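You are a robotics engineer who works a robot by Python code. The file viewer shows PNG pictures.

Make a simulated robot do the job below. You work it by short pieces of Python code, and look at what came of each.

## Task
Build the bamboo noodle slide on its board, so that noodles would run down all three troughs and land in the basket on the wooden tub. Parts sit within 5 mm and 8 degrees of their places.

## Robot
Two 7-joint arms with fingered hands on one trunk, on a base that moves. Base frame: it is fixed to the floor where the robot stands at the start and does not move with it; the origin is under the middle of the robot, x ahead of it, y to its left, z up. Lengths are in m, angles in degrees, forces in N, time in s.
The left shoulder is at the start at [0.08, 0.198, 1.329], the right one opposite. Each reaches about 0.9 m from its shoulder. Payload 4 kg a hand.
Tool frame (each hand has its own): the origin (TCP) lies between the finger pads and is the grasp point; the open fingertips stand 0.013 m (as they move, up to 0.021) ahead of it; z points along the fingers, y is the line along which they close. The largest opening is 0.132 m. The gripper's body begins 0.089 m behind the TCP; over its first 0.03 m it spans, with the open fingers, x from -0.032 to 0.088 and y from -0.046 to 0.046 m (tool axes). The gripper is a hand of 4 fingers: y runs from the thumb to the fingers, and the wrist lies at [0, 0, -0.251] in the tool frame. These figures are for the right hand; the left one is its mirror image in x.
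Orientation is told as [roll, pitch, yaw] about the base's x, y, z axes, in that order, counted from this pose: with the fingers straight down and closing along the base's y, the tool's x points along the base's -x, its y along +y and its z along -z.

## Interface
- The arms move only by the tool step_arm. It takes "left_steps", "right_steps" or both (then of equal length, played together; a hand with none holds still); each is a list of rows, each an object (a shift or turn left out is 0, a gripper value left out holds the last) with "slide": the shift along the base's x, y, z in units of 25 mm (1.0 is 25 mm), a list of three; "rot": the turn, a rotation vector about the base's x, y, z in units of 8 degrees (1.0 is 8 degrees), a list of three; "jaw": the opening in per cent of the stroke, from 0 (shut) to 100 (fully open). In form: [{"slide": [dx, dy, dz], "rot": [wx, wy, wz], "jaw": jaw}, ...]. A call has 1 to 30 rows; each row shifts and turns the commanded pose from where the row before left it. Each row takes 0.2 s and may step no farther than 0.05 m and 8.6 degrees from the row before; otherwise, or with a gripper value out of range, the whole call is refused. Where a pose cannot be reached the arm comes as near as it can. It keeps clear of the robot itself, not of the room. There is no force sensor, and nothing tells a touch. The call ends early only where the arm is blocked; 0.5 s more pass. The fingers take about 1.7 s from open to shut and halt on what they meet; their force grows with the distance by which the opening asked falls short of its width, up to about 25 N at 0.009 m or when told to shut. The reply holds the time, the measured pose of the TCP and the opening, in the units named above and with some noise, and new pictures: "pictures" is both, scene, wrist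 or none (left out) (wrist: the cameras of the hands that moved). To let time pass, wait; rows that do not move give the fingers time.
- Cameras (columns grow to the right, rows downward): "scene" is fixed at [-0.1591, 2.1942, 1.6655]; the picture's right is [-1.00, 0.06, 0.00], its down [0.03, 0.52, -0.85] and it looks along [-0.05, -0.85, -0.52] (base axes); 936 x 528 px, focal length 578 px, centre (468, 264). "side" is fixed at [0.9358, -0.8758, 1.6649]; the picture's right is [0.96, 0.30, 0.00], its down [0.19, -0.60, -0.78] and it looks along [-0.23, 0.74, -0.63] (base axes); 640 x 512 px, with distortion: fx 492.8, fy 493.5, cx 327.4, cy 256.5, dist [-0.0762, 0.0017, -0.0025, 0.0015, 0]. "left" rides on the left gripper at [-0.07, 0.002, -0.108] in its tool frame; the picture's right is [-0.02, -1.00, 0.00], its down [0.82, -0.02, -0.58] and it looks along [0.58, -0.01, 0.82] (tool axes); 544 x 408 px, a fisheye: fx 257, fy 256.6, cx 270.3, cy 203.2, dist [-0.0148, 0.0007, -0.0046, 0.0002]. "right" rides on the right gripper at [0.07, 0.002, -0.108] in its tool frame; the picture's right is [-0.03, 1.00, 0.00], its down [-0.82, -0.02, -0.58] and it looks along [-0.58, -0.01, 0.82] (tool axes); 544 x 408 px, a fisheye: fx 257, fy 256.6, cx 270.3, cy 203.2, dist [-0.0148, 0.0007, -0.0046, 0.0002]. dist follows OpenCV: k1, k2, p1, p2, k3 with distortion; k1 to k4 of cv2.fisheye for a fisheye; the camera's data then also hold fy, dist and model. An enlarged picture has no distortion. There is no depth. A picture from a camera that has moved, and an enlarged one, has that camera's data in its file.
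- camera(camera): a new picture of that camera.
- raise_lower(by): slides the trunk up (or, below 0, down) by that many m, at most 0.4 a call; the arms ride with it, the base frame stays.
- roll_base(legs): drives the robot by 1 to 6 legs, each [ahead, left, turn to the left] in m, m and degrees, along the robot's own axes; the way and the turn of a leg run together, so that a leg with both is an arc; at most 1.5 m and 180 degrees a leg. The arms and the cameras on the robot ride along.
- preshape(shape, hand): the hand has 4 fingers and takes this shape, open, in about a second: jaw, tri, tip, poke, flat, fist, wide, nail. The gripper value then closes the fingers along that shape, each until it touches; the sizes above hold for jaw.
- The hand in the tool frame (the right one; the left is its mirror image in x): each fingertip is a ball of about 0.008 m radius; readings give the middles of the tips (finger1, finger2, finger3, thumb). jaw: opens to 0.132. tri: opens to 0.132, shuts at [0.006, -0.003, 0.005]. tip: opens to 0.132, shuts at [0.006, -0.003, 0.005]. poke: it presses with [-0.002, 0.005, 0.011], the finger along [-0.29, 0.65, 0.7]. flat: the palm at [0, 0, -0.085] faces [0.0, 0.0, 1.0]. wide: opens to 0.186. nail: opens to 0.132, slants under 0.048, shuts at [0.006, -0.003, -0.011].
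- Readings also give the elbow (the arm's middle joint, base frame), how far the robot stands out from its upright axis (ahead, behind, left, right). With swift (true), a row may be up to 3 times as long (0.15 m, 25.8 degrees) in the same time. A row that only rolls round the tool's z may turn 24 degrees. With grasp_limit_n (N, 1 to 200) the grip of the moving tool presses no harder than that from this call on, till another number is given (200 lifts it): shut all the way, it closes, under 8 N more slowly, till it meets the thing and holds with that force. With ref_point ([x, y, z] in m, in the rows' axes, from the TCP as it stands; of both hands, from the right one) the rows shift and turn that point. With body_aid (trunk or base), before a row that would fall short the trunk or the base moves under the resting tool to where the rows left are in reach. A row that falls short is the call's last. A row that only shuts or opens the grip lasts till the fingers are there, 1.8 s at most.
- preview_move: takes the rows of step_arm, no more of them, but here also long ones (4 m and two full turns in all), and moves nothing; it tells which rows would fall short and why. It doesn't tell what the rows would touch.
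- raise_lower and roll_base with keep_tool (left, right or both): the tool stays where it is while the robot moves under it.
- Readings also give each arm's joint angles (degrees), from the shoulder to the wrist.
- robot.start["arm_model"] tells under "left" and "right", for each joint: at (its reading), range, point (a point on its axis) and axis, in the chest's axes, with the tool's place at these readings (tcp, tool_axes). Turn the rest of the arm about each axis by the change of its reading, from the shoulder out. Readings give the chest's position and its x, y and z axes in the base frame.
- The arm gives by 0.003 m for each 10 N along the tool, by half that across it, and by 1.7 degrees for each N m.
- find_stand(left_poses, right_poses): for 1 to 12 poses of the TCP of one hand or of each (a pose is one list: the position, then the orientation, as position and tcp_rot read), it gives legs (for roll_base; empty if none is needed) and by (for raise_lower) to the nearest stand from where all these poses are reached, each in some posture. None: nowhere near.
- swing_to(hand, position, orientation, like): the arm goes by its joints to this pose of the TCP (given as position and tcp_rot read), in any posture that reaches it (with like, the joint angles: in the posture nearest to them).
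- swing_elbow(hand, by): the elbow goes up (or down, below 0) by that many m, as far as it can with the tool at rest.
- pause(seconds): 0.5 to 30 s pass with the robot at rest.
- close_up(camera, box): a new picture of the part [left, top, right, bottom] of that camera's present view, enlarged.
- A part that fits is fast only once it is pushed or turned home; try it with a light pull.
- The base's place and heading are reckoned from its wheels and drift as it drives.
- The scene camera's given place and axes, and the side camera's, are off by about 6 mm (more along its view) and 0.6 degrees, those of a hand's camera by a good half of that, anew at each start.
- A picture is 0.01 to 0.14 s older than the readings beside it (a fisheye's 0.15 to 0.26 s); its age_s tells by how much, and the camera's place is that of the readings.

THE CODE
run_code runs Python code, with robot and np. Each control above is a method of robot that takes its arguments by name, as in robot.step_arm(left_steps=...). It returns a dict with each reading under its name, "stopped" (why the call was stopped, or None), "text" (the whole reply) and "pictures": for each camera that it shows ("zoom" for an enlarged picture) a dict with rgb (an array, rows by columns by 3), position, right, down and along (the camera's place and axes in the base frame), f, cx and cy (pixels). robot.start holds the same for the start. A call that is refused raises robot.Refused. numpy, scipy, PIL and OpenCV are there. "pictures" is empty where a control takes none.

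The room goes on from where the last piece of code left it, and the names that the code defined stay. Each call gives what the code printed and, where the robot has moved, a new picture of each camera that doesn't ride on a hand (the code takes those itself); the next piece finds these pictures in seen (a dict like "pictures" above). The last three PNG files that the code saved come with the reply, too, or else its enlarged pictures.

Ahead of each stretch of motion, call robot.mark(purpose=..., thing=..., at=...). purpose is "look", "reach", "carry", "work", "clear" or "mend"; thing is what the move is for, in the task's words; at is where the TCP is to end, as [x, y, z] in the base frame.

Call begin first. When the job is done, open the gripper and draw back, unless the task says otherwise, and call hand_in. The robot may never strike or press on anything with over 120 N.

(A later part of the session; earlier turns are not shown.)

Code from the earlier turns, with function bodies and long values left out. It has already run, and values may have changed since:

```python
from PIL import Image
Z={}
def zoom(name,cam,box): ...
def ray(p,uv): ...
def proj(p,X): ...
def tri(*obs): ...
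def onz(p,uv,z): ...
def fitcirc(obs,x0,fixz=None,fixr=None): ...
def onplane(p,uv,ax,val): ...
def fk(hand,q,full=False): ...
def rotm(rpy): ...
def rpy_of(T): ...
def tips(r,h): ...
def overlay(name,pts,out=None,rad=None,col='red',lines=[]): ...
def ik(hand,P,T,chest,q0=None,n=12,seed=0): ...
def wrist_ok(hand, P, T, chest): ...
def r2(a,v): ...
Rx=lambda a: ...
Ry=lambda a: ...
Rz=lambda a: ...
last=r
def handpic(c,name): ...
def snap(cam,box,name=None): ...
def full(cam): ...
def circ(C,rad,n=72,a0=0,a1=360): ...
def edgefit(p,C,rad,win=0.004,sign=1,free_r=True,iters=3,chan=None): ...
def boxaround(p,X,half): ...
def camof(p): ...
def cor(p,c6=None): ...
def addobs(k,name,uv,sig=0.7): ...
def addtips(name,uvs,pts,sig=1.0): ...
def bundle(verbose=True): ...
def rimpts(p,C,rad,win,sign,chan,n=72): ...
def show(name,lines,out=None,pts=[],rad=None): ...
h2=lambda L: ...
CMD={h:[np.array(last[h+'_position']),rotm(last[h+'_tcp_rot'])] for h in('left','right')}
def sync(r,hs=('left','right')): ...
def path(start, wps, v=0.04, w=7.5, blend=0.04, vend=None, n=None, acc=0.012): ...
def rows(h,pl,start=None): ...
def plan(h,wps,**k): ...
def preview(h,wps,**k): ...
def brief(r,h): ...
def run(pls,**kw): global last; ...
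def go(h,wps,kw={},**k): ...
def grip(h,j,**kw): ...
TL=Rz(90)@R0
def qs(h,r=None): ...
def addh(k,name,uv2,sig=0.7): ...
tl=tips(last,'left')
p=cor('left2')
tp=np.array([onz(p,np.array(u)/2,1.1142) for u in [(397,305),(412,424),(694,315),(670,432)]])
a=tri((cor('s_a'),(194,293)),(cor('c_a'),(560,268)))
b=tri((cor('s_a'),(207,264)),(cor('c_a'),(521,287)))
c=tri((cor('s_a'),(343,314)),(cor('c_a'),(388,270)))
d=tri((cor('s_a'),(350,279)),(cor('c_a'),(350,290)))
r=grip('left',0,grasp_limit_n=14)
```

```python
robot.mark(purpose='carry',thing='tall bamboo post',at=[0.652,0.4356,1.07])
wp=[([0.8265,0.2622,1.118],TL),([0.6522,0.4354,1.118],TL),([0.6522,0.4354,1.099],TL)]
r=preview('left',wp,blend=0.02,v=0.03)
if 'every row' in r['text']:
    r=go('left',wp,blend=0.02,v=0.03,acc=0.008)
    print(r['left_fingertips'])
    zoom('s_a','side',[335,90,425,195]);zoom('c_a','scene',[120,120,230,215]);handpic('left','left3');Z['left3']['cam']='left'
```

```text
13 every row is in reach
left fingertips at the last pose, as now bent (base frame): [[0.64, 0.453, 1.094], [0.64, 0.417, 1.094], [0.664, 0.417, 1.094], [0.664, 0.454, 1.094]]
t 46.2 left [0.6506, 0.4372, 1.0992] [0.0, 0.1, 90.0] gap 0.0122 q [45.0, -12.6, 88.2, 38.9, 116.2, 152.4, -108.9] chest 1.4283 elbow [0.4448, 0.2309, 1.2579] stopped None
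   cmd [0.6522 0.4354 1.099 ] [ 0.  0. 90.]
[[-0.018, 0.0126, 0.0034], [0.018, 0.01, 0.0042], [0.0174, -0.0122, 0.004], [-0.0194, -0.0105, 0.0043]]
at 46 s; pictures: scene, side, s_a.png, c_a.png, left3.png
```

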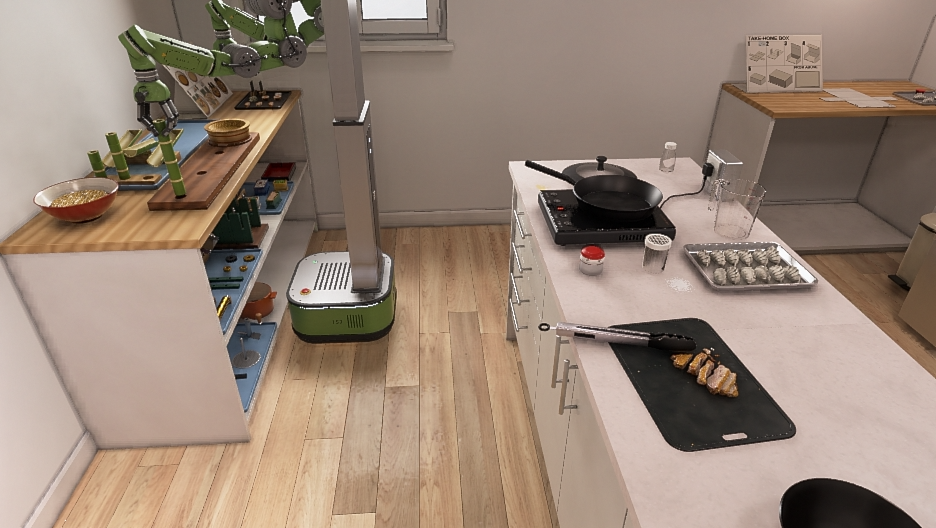

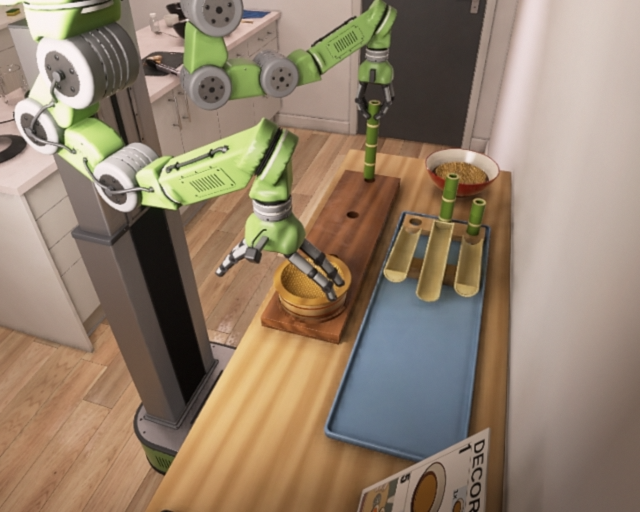

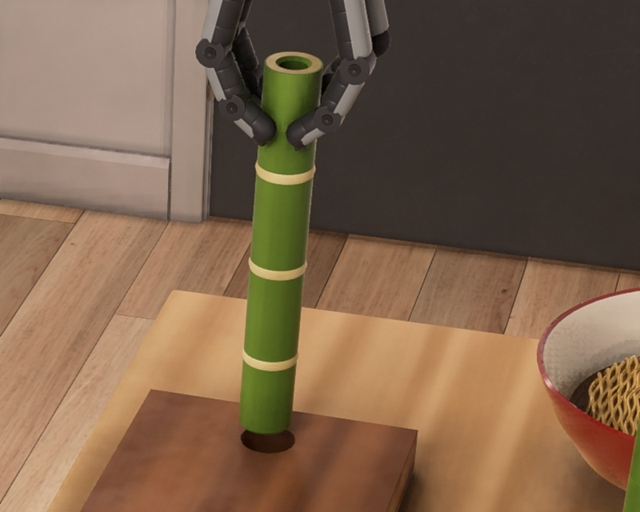

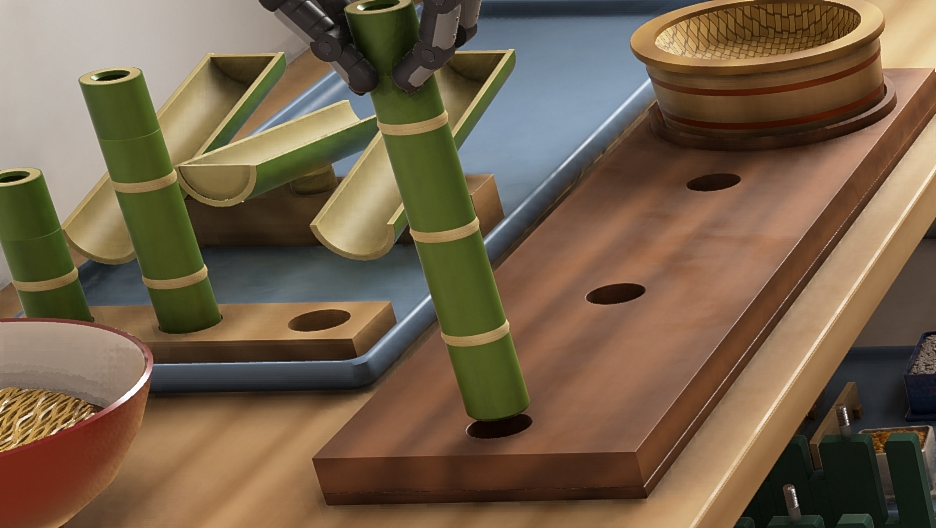

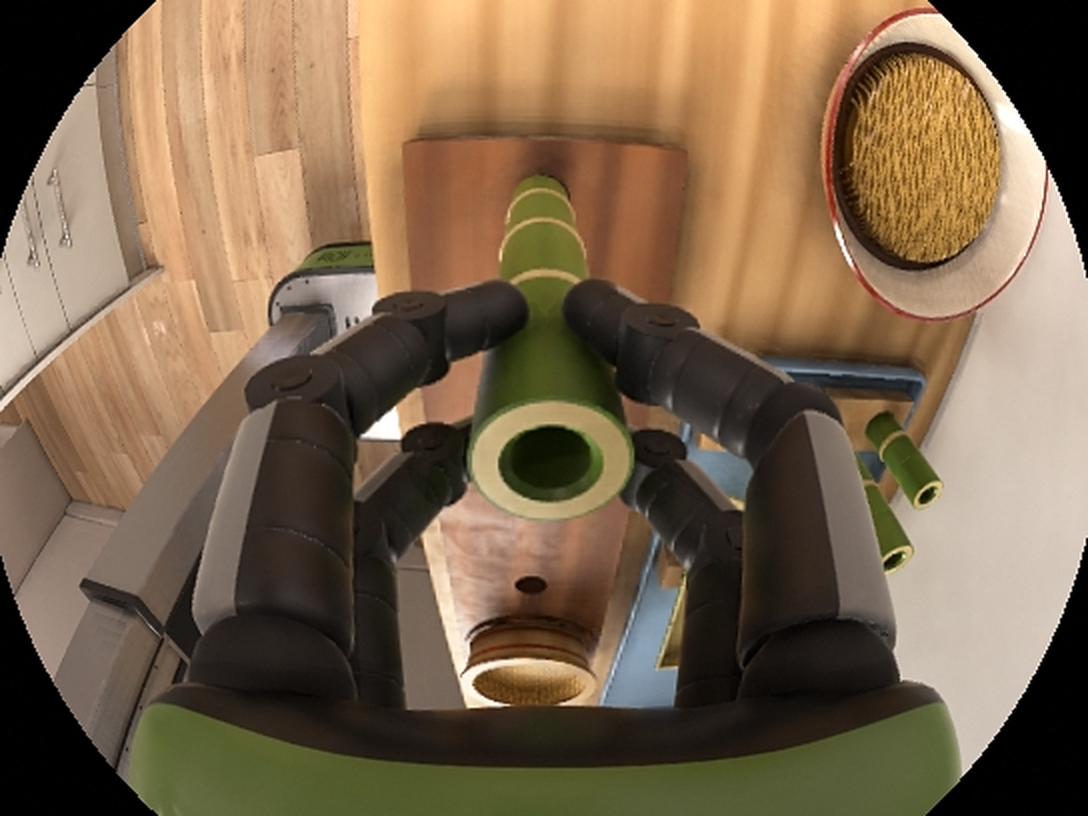

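```python
def look(X,tag='a',hs=14,hc=14,hand=None):
    for cam,base,h,n in(('side','side0',hs,'s_'),('scene','scene0',hc,'c_')):
        p=snap(cam,boxaround(cor(base),np.array(X),h),n+tag);Image.fromarray(p['rgb']).save(n+tag+'.png')
look([0.652,0.436,0.905])
p=snap('left',[250,70,294,114],'l_a');Image.fromarray(p['rgb']).save('l_a.png')
```

```text
at 46 s; pictures: s_a.png, c_a.png, l_a.png
```

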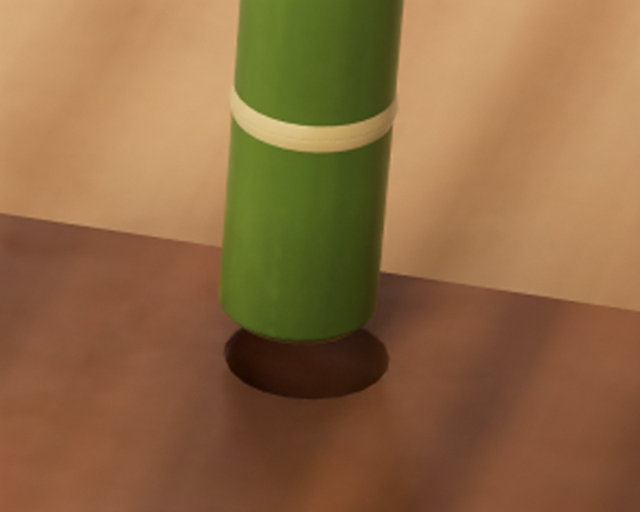

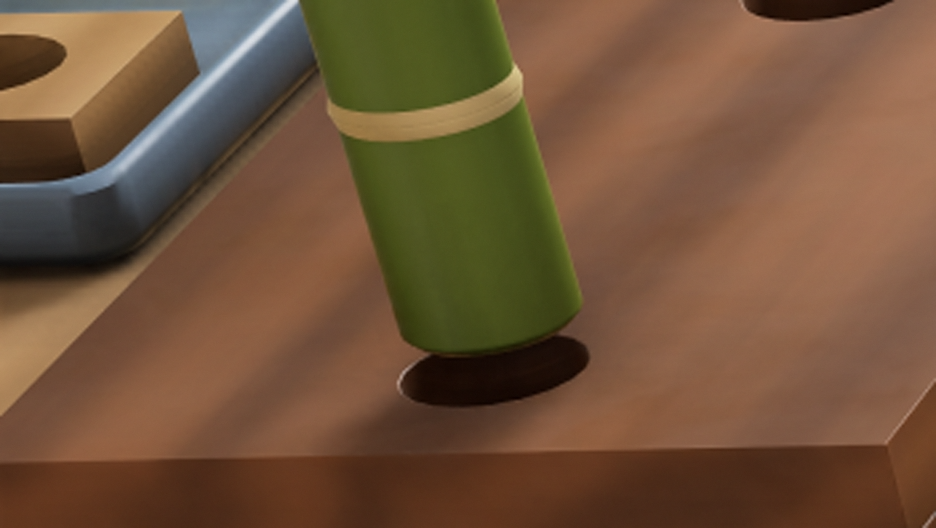

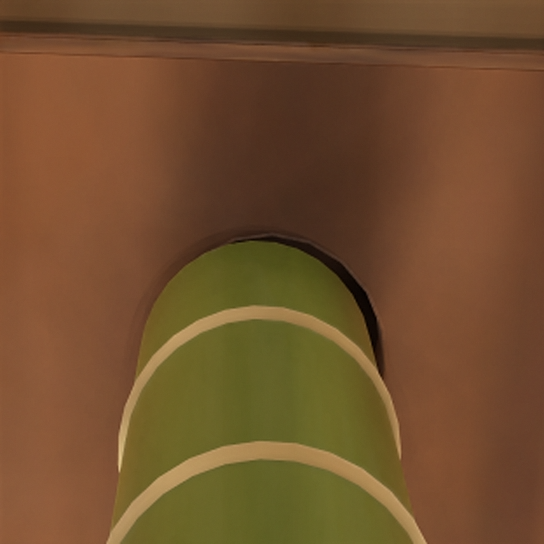

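```python
def t2(a,b,tag='a'):
    X,e=tri((cor('s_'+tag),a),(cor('c_'+tag),b));return X,round(e[0]*1000,1)
print('hole',t2((306.5,357),(493.5,370)));print('foot',t2((299,303),(491,317)));print('ring',t2((314,105),(424.5,94)))
print('foot fit',fitcirc([(cor('s_a'),[(220,298),(378,310),(298,339),(250,329),(345,334)]),(cor('c_a'),[(400,332),(582,303),(470,353),(520,346),(430,350),(560,330)])],[0.651,0.437,0.894,0.016],fixr=0.016))
print('hole fit',fitcirc([(cor('s_a'),[(224,354),(389,362),(306,398),(250,386),(365,389)]),(cor('c_a'),[(398,386),(590,354),(470,406),(540,394)])],[0.651,0.437,0.882,0.0175],fixr=0.0175))
print('hand: hole',onz(cor('l_a'),(263,233),0.882),'post',onz(cor('l_a'),(258,241),0.894))
```

```text
hole (array([0.6518, 0.4359, 0.8818]), 0.4)
foot (array([0.6491, 0.437 , 0.8939]), 0.3)
ring (array([0.6501, 0.4366, 0.9414]), 0.4)
foot fit (array([0.6488, 0.438 , 0.8937, 0.016 ]), array([-4.6, -3.9,  0.9, -0. , -0.4, -4.6, -3.6, -0.2, -1. ,  0.5, -0.6]))
hole fit (array([0.6517, 0.436 , 0.8819, 0.0175]), array([-2. ,  0.7,  0.6, -1.2, -0.3, -2.5,  0.2,  0.6, -0.3]))
hand: hole [0.6509 0.4552 0.882 ] post [0.6502 0.4561 0.894 ]
at 46 s; pictures: none, as the robot has not moved
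```

```python
robot.mark(purpose='carry',thing='tall bamboo post',at=[0.653,0.4358,1.067])
c=CMD['left'][0]+[0.0024,-0.0014,0]
r=go('left',[([c[0],c[1],1.094],TL),([c[0],c[1],1.0665],TL)],v=0.008,vend=0.003,blend=0.002)
print(r['left_fingertips'])
look([0.652,0.436,0.905]);look([0.652,0.436,1.08],'b',hs=20,hc=20)
```

```text
t 47.7 left [0.6546, 0.4348, 1.0671] [-0.1, -0.1, 90.1] gap 0.0128 q [44.3, -12.9, 80.7, 44.7, 120.5, 147.2, -103.9] chest 1.4281 elbow [0.4401, 0.23, 1.2323] stopped None
   cmd [0.6546 0.434  1.0665] [ 0.  0. 90.]
[[-0.018, 0.0126, 0.0034], [0.018, 0.01, 0.0042], [0.0174, -0.0114, 0.0035], [-0.0195, -0.0109, 0.0037]]
at 48 s; pictures: scene, side, c_a.png, s_b.png, c_b.png
```

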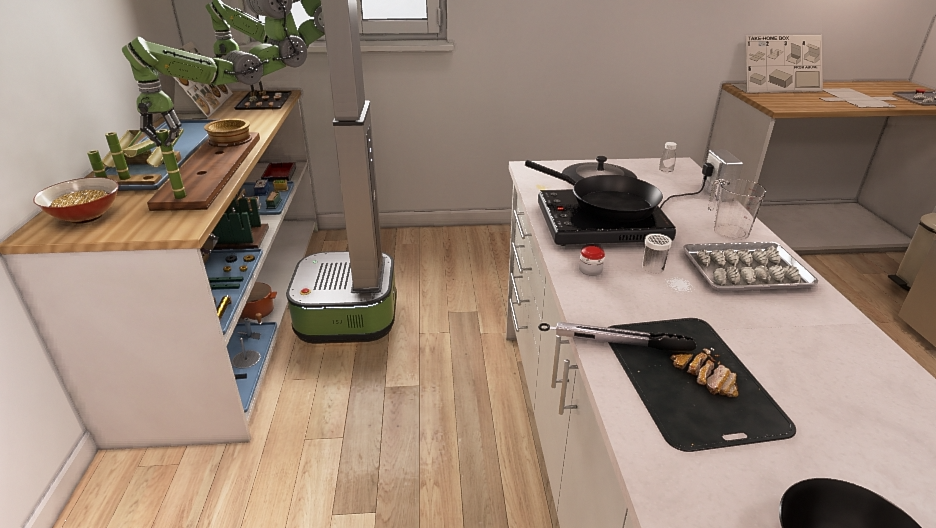

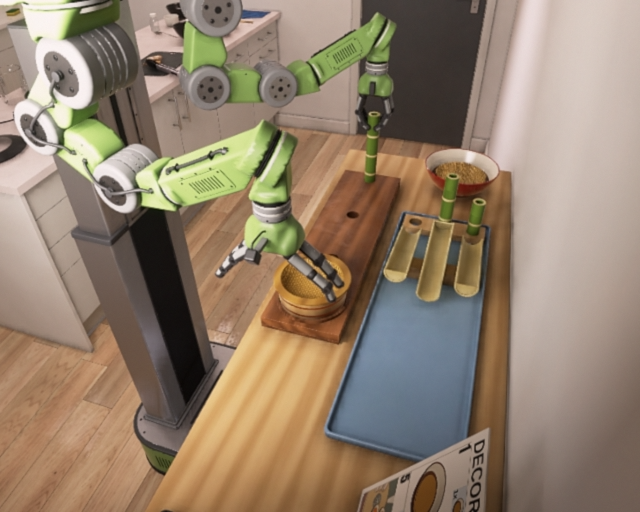

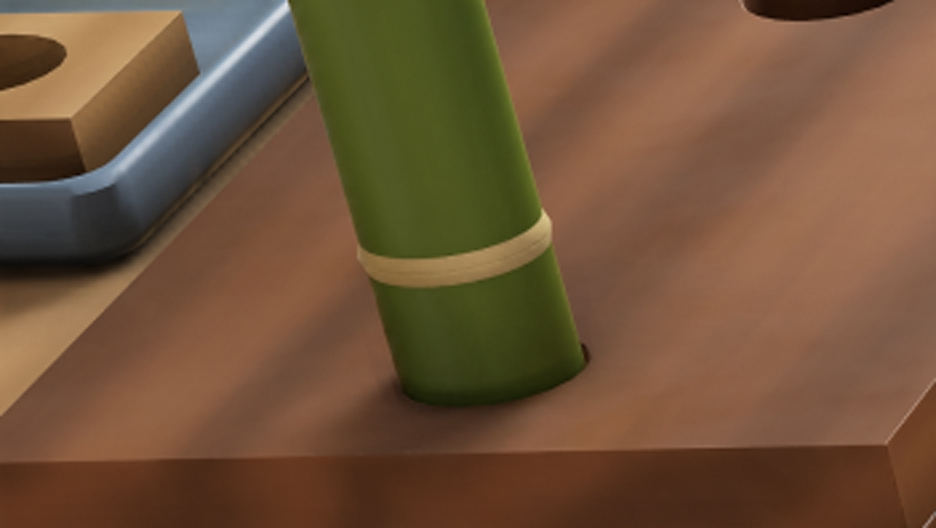

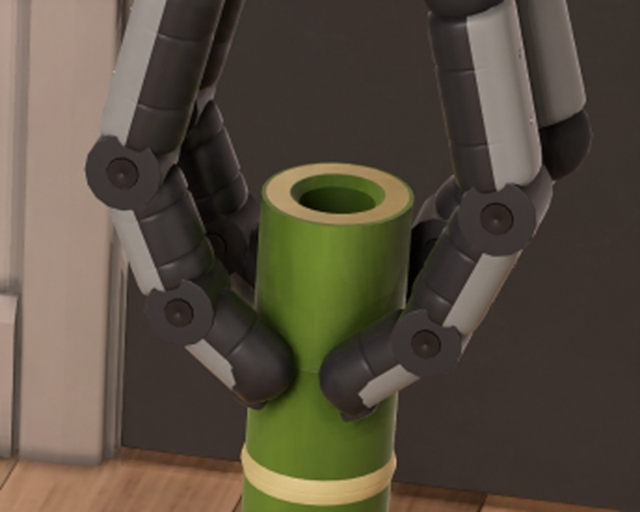

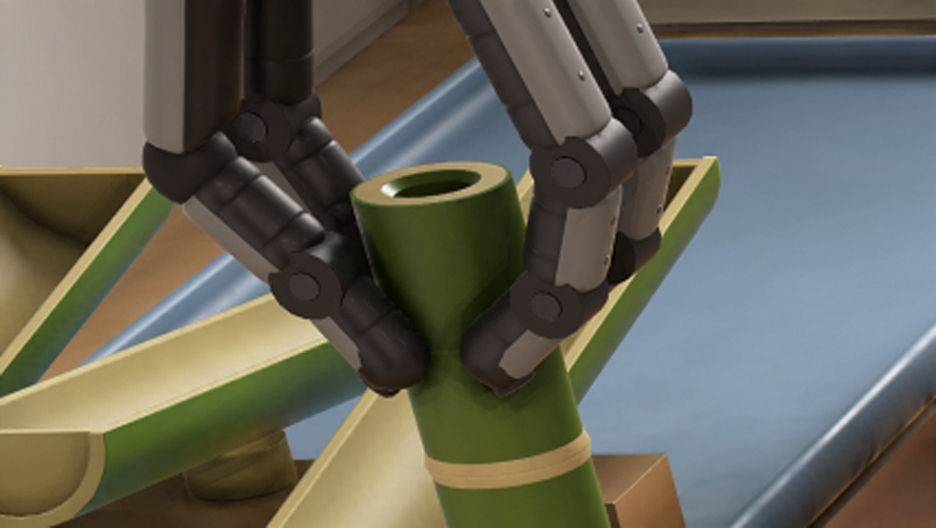

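```python
print('top',t2((337,193),(432,184),'b'))
robot.mark(purpose='clear',thing='tall bamboo post',at=[0.654,0.434,1.125])
r=grip('left',40)
c=CMD['left'][0]
wp=[([c[0],c[1],1.128],TL),([0.80,0.33,1.115],TL),([0.9032,0.2628,1.085],TL),([0.9032,0.2628,1.056],TL)]
r=preview('left',wp,blend=0.02)
if 'every row' in r['text']:
    robot.mark(purpose='reach',thing='middle bamboo post',at=[0.902,0.263,1.007])
    r=go('left',wp,blend=0.02)
    handpic('left','left4');Z['left4']['cam']='left';look([0.652,0.436,1.08],'b',hs=20,hc=20)
```

```text
top (array([0.6551, 0.4344, 1.0974]), 0.1)
t 49.7 left [0.6544, 0.435, 1.0667] [0.0, 0.0, 90.0] gap 0.0531 q [44.4, -13.0, 80.9, 44.6, 120.4, 147.4, -104.1] chest 1.428 elbow [0.4407, 0.2275, 1.233] stopped None
   cmd [0.6546 0.434  1.0665] [ 0.  0. 90.]
14 every row is in reach
left fingertips at the last pose, as now bent (base frame): [[0.869, 0.281, 1.051], [0.868, 0.245, 1.051], [0.937, 0.245, 1.05], [0.937, 0.282, 1.05]]
t 52.9 left [0.9024, 0.2622, 1.0554] [0.1, 0.1, 90.1] gap 0.0531 q [13.0, 33.0, 38.2, 32.4, 132.8, 130.4, -60.3] chest 1.431 elbow [0.6048, 0.1947, 1.27] stopped None
   cmd [0.9032 0.2628 1.056 ] [ 0.  0. 90.]
at 53 s; pictures: scene, side, left4.png, s_b.png, c_b.png
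```

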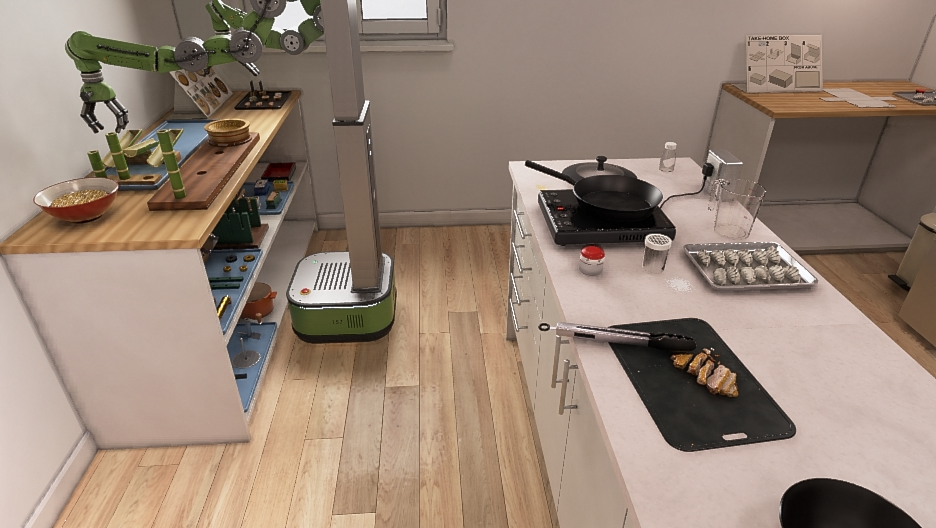

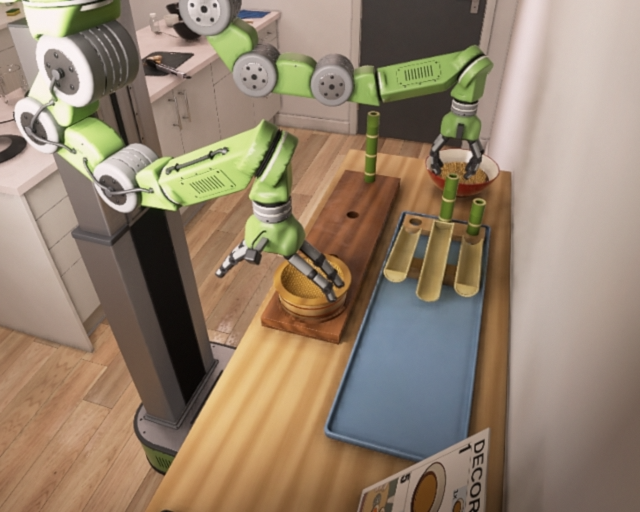

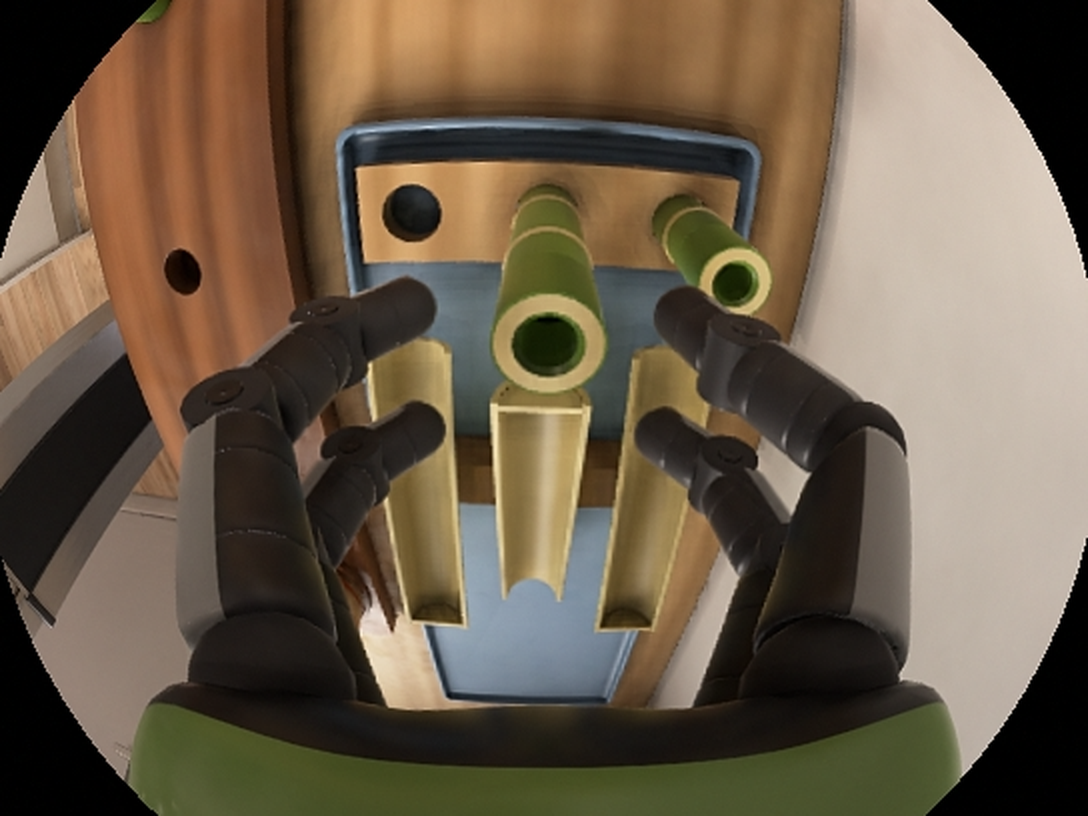

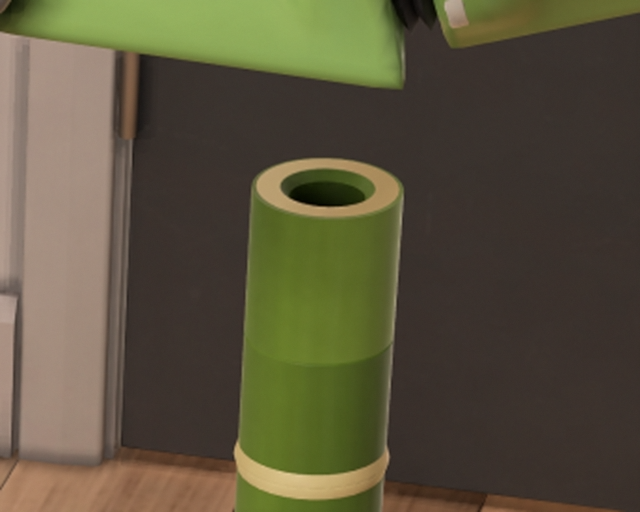

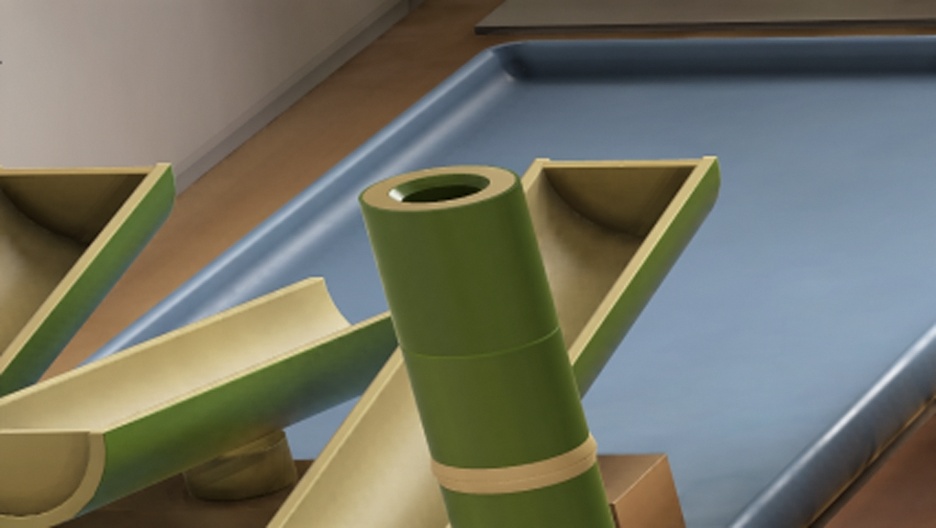

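```python
TOP1=t2((327.5,187),(439.5,188),'b');print('top1',TOP1)
p=cor('left4');zt=last['left_position'][2]-0.005
tp=np.array([onz(p,np.array(u)/2,zt) for u in [(410,304),(422,425),(680,312),(658,430)]]);pp=onz(p,np.array((548.5,343))/2,1.0345);print(tp.mean(0),pp)
d=pp-tp.mean(0);c=CMD['left'][0]+[d[0],d[1],0];print(c)
if np.abs(d[:2]).max()<0.004:
    r=go('left',[([c[0],c[1],1.0065],TL,33)],v=0.02)
    r=grip('left',0,grasp_limit_n=14);print(r['left_fingertips'])
    wp=[([c[0],c[1],1.062],TL),([0.6535,0.2348,1.062],TL),([0.6535,0.2348,1.0375],TL)]
    pv=preview('left',wp,blend=0.02,v=0.03)
    look([0.902,0.263,0.96],hs=45,hc=40)
```

```text
top1 (array([0.6523, 0.4372, 1.0973]), 0.2)
[0.9025 0.264  1.0504] [0.9041 0.2637 1.0345]
[0.9048 0.2625 1.056 ]
t 54.1 left [0.9034, 0.2624, 1.0031] [0.1, 0.0, 90.0] gap 0.0434 q [12.9, 34.3, 29.6, 33.7, 138.7, 120.7, -54.3] chest 1.431 elbow [0.6032, 0.1961, 1.2511] stopped None
   cmd [0.9048 0.2625 1.0065] [ 0.  0. 90.]
t 55.8 left [0.9033, 0.2624, 1.0026] [0.1, 0.0, 90.1] gap 0.0138 q [12.9, 34.3, 29.6, 33.8, 138.7, 120.7, -54.3] chest 1.431 elbow [0.6032, 0.1961, 1.2511] stopped None
   cmd [0.9048 0.2625 1.0065] [ 0.  0. 90.]
[[-0.0179, 0.0112, 0.0038], [0.0184, 0.0081, 0.0039], [0.0177, -0.0116, 0.005], [-0.0195, -0.0143, 0.0043]]
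14 every row is in reach
left fingertips at the last pose, as now bent (base frame): [[0.641, 0.253, 1.033], [0.645, 0.217, 1.033], [0.665, 0.217, 1.033], [0.667, 0.254, 1.033]]
at 56 s; pictures: scene, side, s_a.png, c_a.png
```

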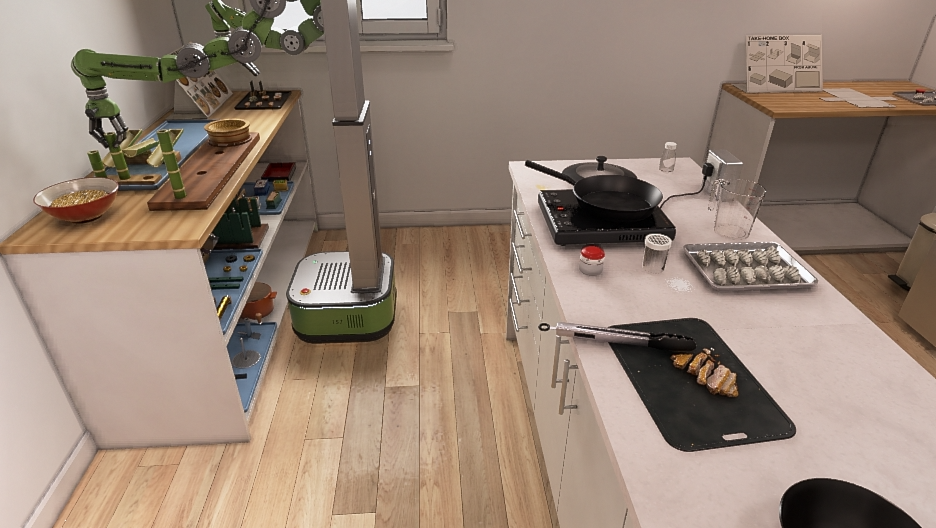

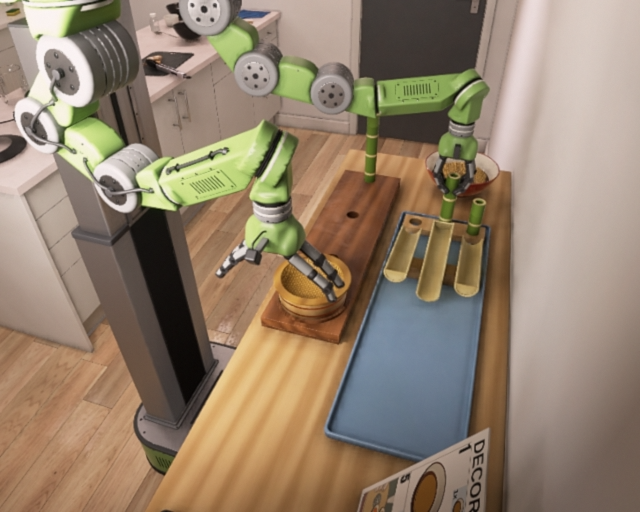

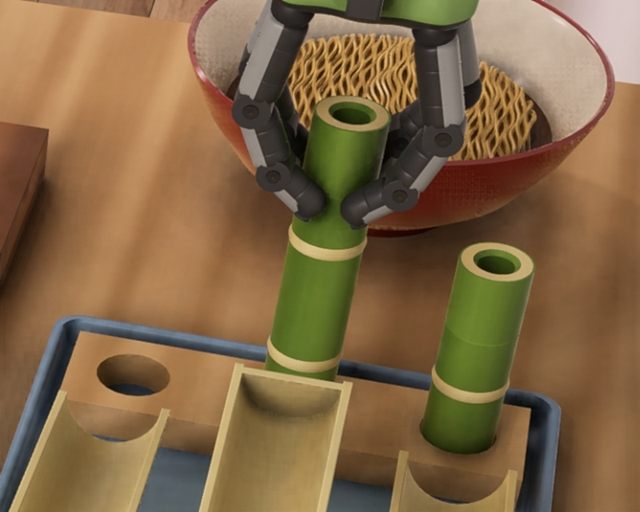

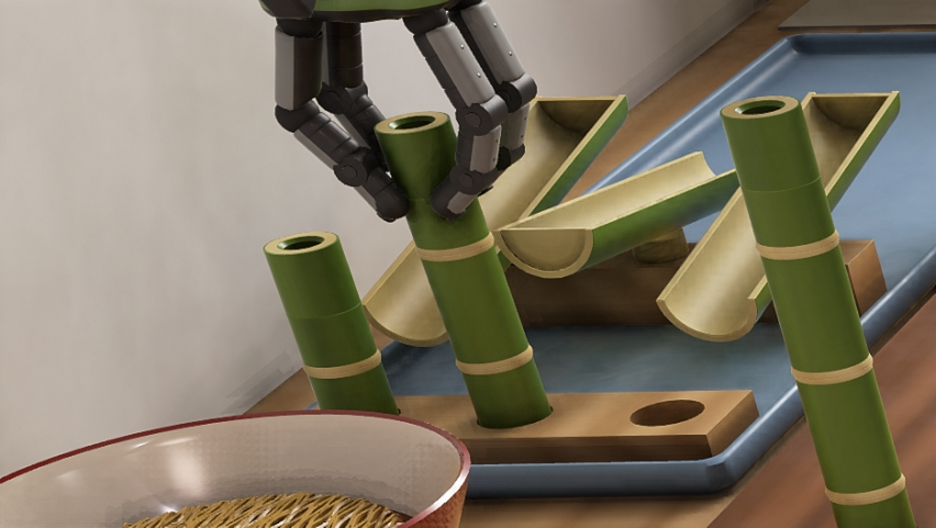

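```python
robot.mark(purpose='carry',thing='middle bamboo post',at=[0.652,0.2355,1.003])
wp=[([c[0],c[1],1.060],TL),([0.6530,0.2350,1.060],TL),([0.6530,0.2350,1.034],TL)]
r=go('left',wp,blend=0.02,v=0.03,acc=0.008);print(r['left_fingertips'])
look([0.652,0.2355,0.905])
p=snap('left',[245,70,300,125],'l_a');Image.fromarray(p['rgb']).save('l_a.png')
```

```text
t 59.6 left [0.6537, 0.2346, 1.0329] [0.1, 0.0, 90.1] gap 0.0132 q [18.1, -40.8, 81.4, 73.2, 117.4, 151.0, -80.8] chest 1.4256 elbow [0.3772, 0.1445, 1.1939] stopped None
   cmd [0.653 0.235 1.034] [ 0.  0. 90.]
[[-0.0182, 0.0104, 0.0034], [0.0172, 0.006, 0.0041], [0.0179, -0.0116, 0.0038], [-0.02, -0.014, 0.0036]]
at 60 s; pictures: scene, side, s_a.png, c_a.png, l_a.png
```

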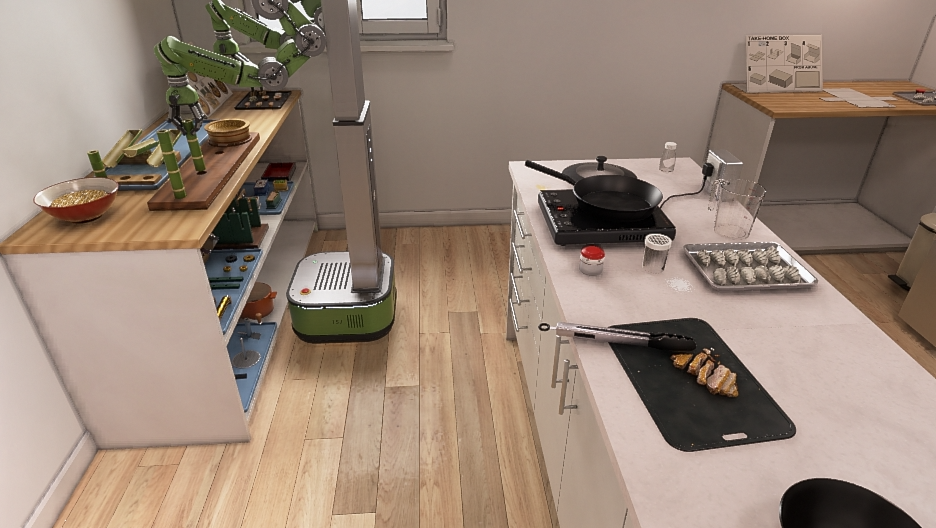

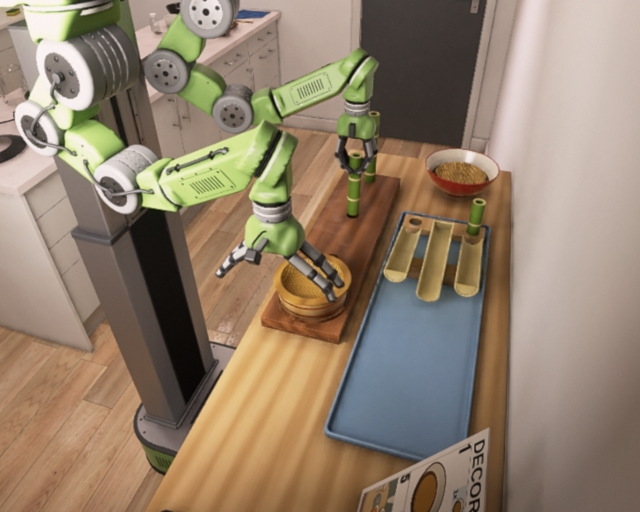

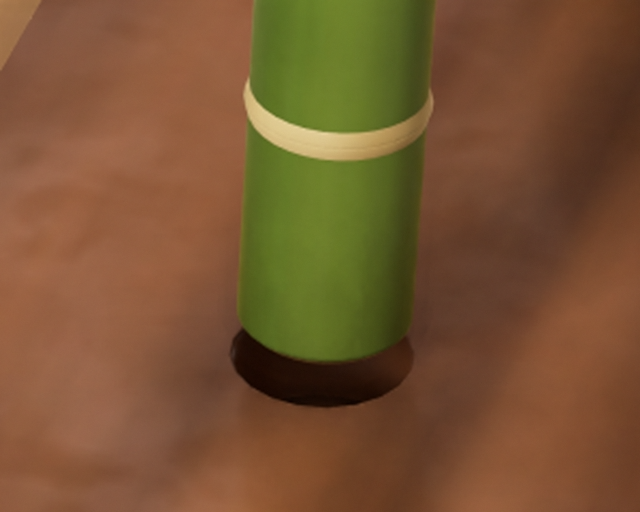

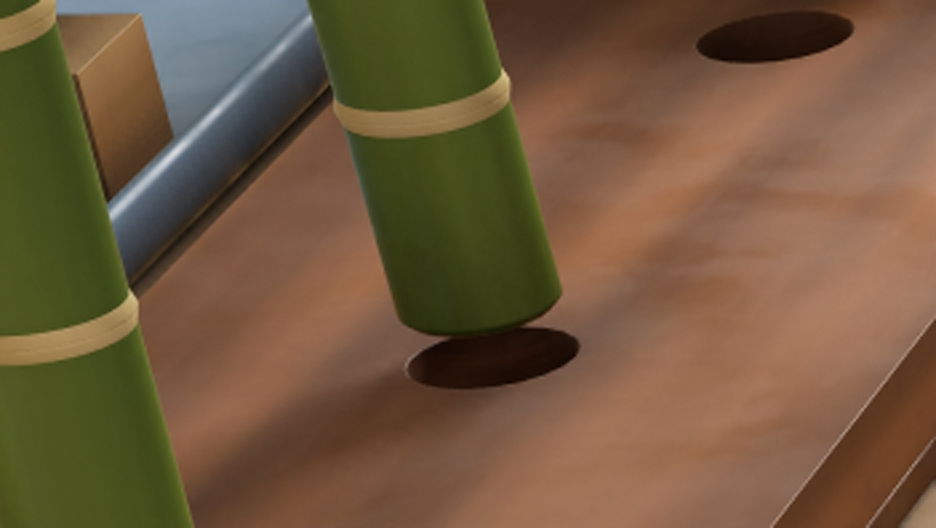

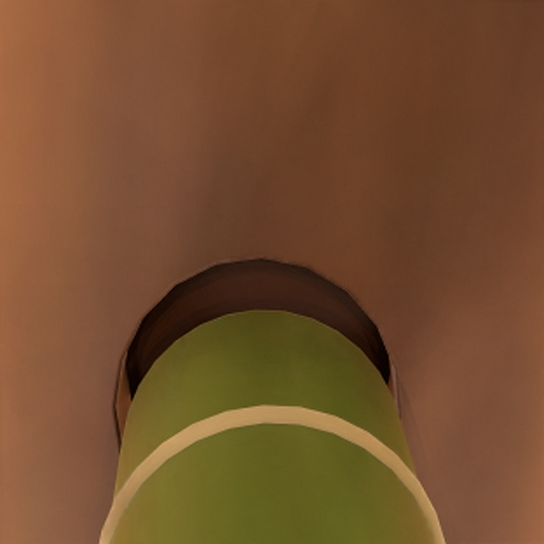

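```python
print('hole',t2((321.5,355),(492,358)));print('foot',t2((324.5,315),(479.5,302)));print('ring',t2((338.5,99),(421.5,96)))
f=fitcirc([(cor('s_a'),[(237,308),(412,322),(325,360),(270,349),(380,351)]),(cor('c_a'),[(397,314),(562,290),(460,334),(510,327),(420,330),(545,312)])],[0.651,0.232,0.894,0.016],fixr=0.016);print('foot fit',f)
print('hole fit',fitcirc([(cor('s_a'),[(229,352),(414,358),(322,406),(260,394),(385,392)]),(cor('c_a'),[(405,370),(580,346),(470,388),(520,328)])],[0.651,0.2355,0.882,0.0175],fixr=0.0175))
print('hand: hole',onz(cor('l_a'),(258,258),0.882)-[0,0.0175,0],'post',onz(cor('l_a'),(266,310),f[0][2])-[0,0.016,0])
look([0.652,0.2355,1.05],'b',hs=20,hc=20)
```

```text
hole (array([0.6521, 0.2361, 0.8819]), 0.5)
foot (array([0.6532, 0.2328, 0.8936]), 0.5)
ring (array([0.654 , 0.2344, 0.9414]), 0.4)
foot fit (array([0.6529, 0.2338, 0.8932, 0.016 ]), array([-6.3, -3. ,  0.7, -1.4, -0.2, -6. , -2.8, -1.1, -1. , -0.9,  0.9]))
hole fit (array([0.6519, 0.2362, 0.8819, 0.0175]), array([-3.3, -0.6,  0.4, -2.7,  1.4, -3.9,  0.9,  0.5,  0.4]))
hand: hole [0.653  0.2366 0.882 ] post [0.6541 0.2347 0.8932]
at 60 s; pictures: s_b.png, c_b.png
```

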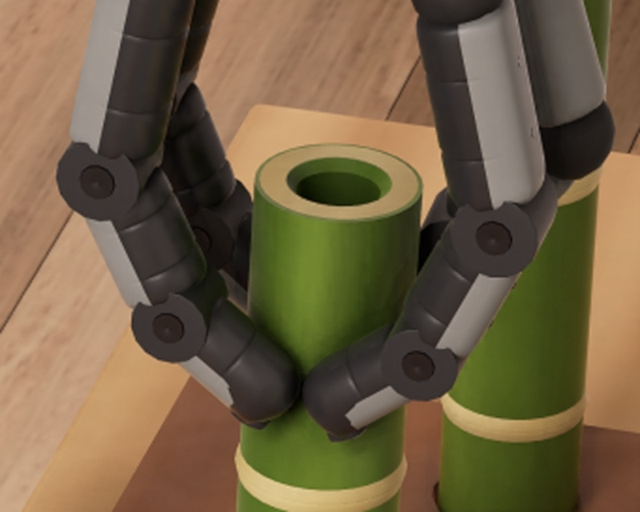

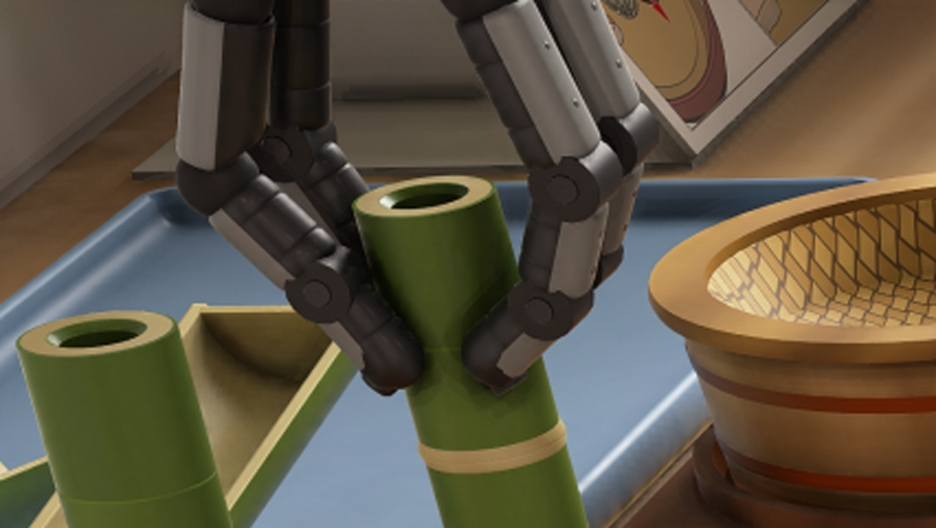

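```python
print('top',t2((338.5,181),(424.5,197),'b'))
robot.mark(purpose='carry',thing='middle bamboo post',at=[0.652,0.237,1.002])
c=CMD['left'][0]+[-0.0010,0.0023,0]
r=go('left',[([c[0],c[1],1.029],TL),([c[0],c[1],1.0015],TL)],v=0.008,vend=0.003,blend=0.002)
print(r['left_fingertips'])
look([0.652,0.2355,0.905]);look([0.652,0.2355,1.02],'b',hs=20,hc=20)
```

```text
top (array([0.6564, 0.2371, 1.067 ]), 0.3)
t 61.0 left [0.6515, 0.2351, 1.002] [0.0, 0.0, 90.1] gap 0.0133 q [18.4, -37.9, 72.7, 76.6, 122.3, 144.9, -76.2] chest 1.4257 elbow [0.3644, 0.1424, 1.1738] stopped None
   cmd [0.652  0.2373 1.0015] [ 0.  0. 90.]
[[-0.0182, 0.0104, 0.0034], [0.0179, 0.0058, 0.0028], [0.0181, -0.0103, 0.0046], [-0.02, -0.014, 0.0036]]
at 61 s; pictures: scene, side, c_a.png, s_b.png, c_b.png
```

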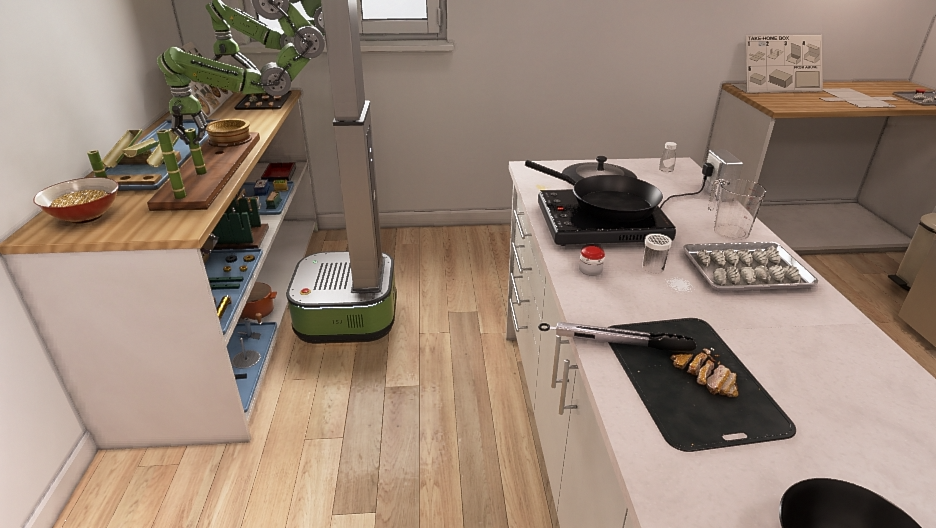

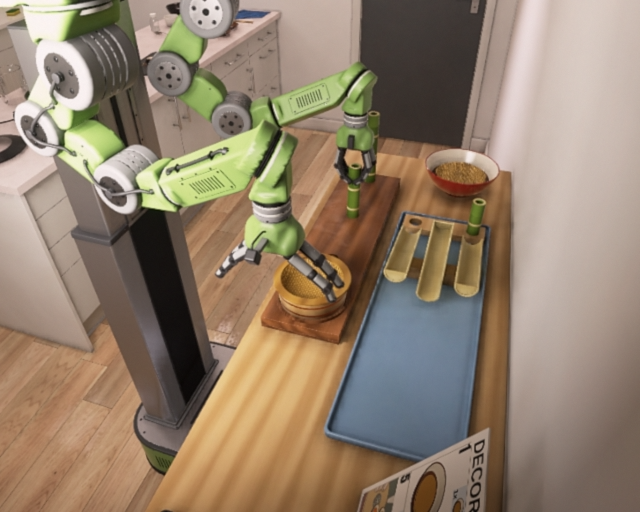

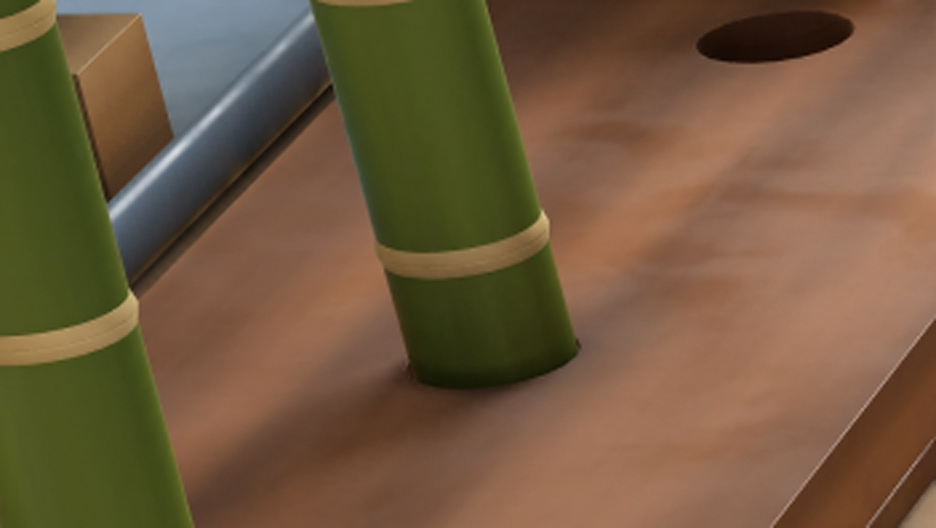

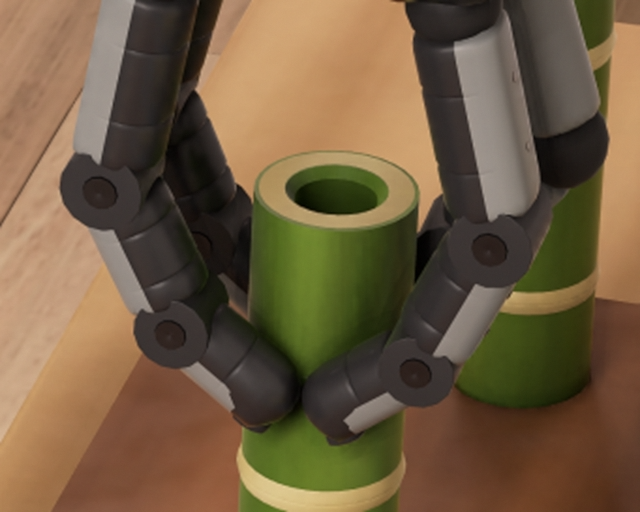

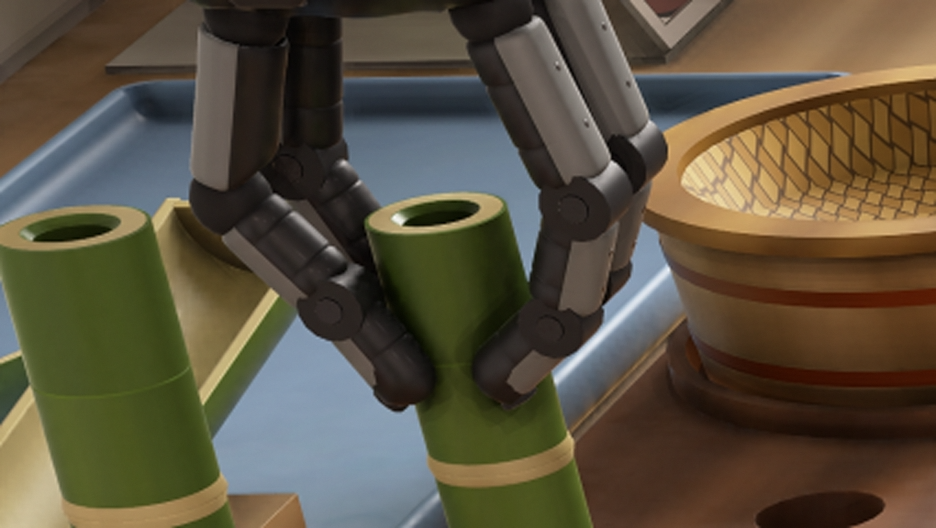

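```python
print('top',t2((336.5,189),(433.5,213),'b'))
T13=Ry(-13)@TL;print(T13[:,2])
G3=np.array([0.9812,0.2618,0.945])-0.004*T13[:,2];print(G3)
c=CMD['left'][0]
wp=[([c[0],c[1],1.066],TL),([0.80,0.25,1.06],Ry(-8)@TL),([G3[0],G3[1],1.035],T13),([G3[0],G3[1],1.003],T13)]
r=preview('left',wp,blend=0.02)
r=preview('left',wp+[(G3,T13),(G3+[0,0,0.06],T13),([0.76,0.26,1.01],T13),([0.652,0.036,1.01],T13),([0.652,0.036,0.947],T13),([0.652,0.036,1.02],T13)],blend=0.02)
```

```text
top (array([0.6545, 0.2378, 1.0357]), 0.7)
[ 0.225   0.     -0.9744]
[0.9803 0.2618 0.9489]
14 every row is in reach
left fingertips at the last pose, as now bent (base frame): [[0.97, 0.279, 0.996], [0.975, 0.243, 0.998], [0.99, 0.244, 1.001], [0.994, 0.282, 1.002]]
30 every row is in reach
left fingertips at the last pose, as now bent (base frame): [[0.642, 0.054, 1.013], [0.647, 0.018, 1.015], [0.662, 0.018, 1.018], [0.666, 0.056, 1.019]]
at 61 s; pictures: scene, side
```

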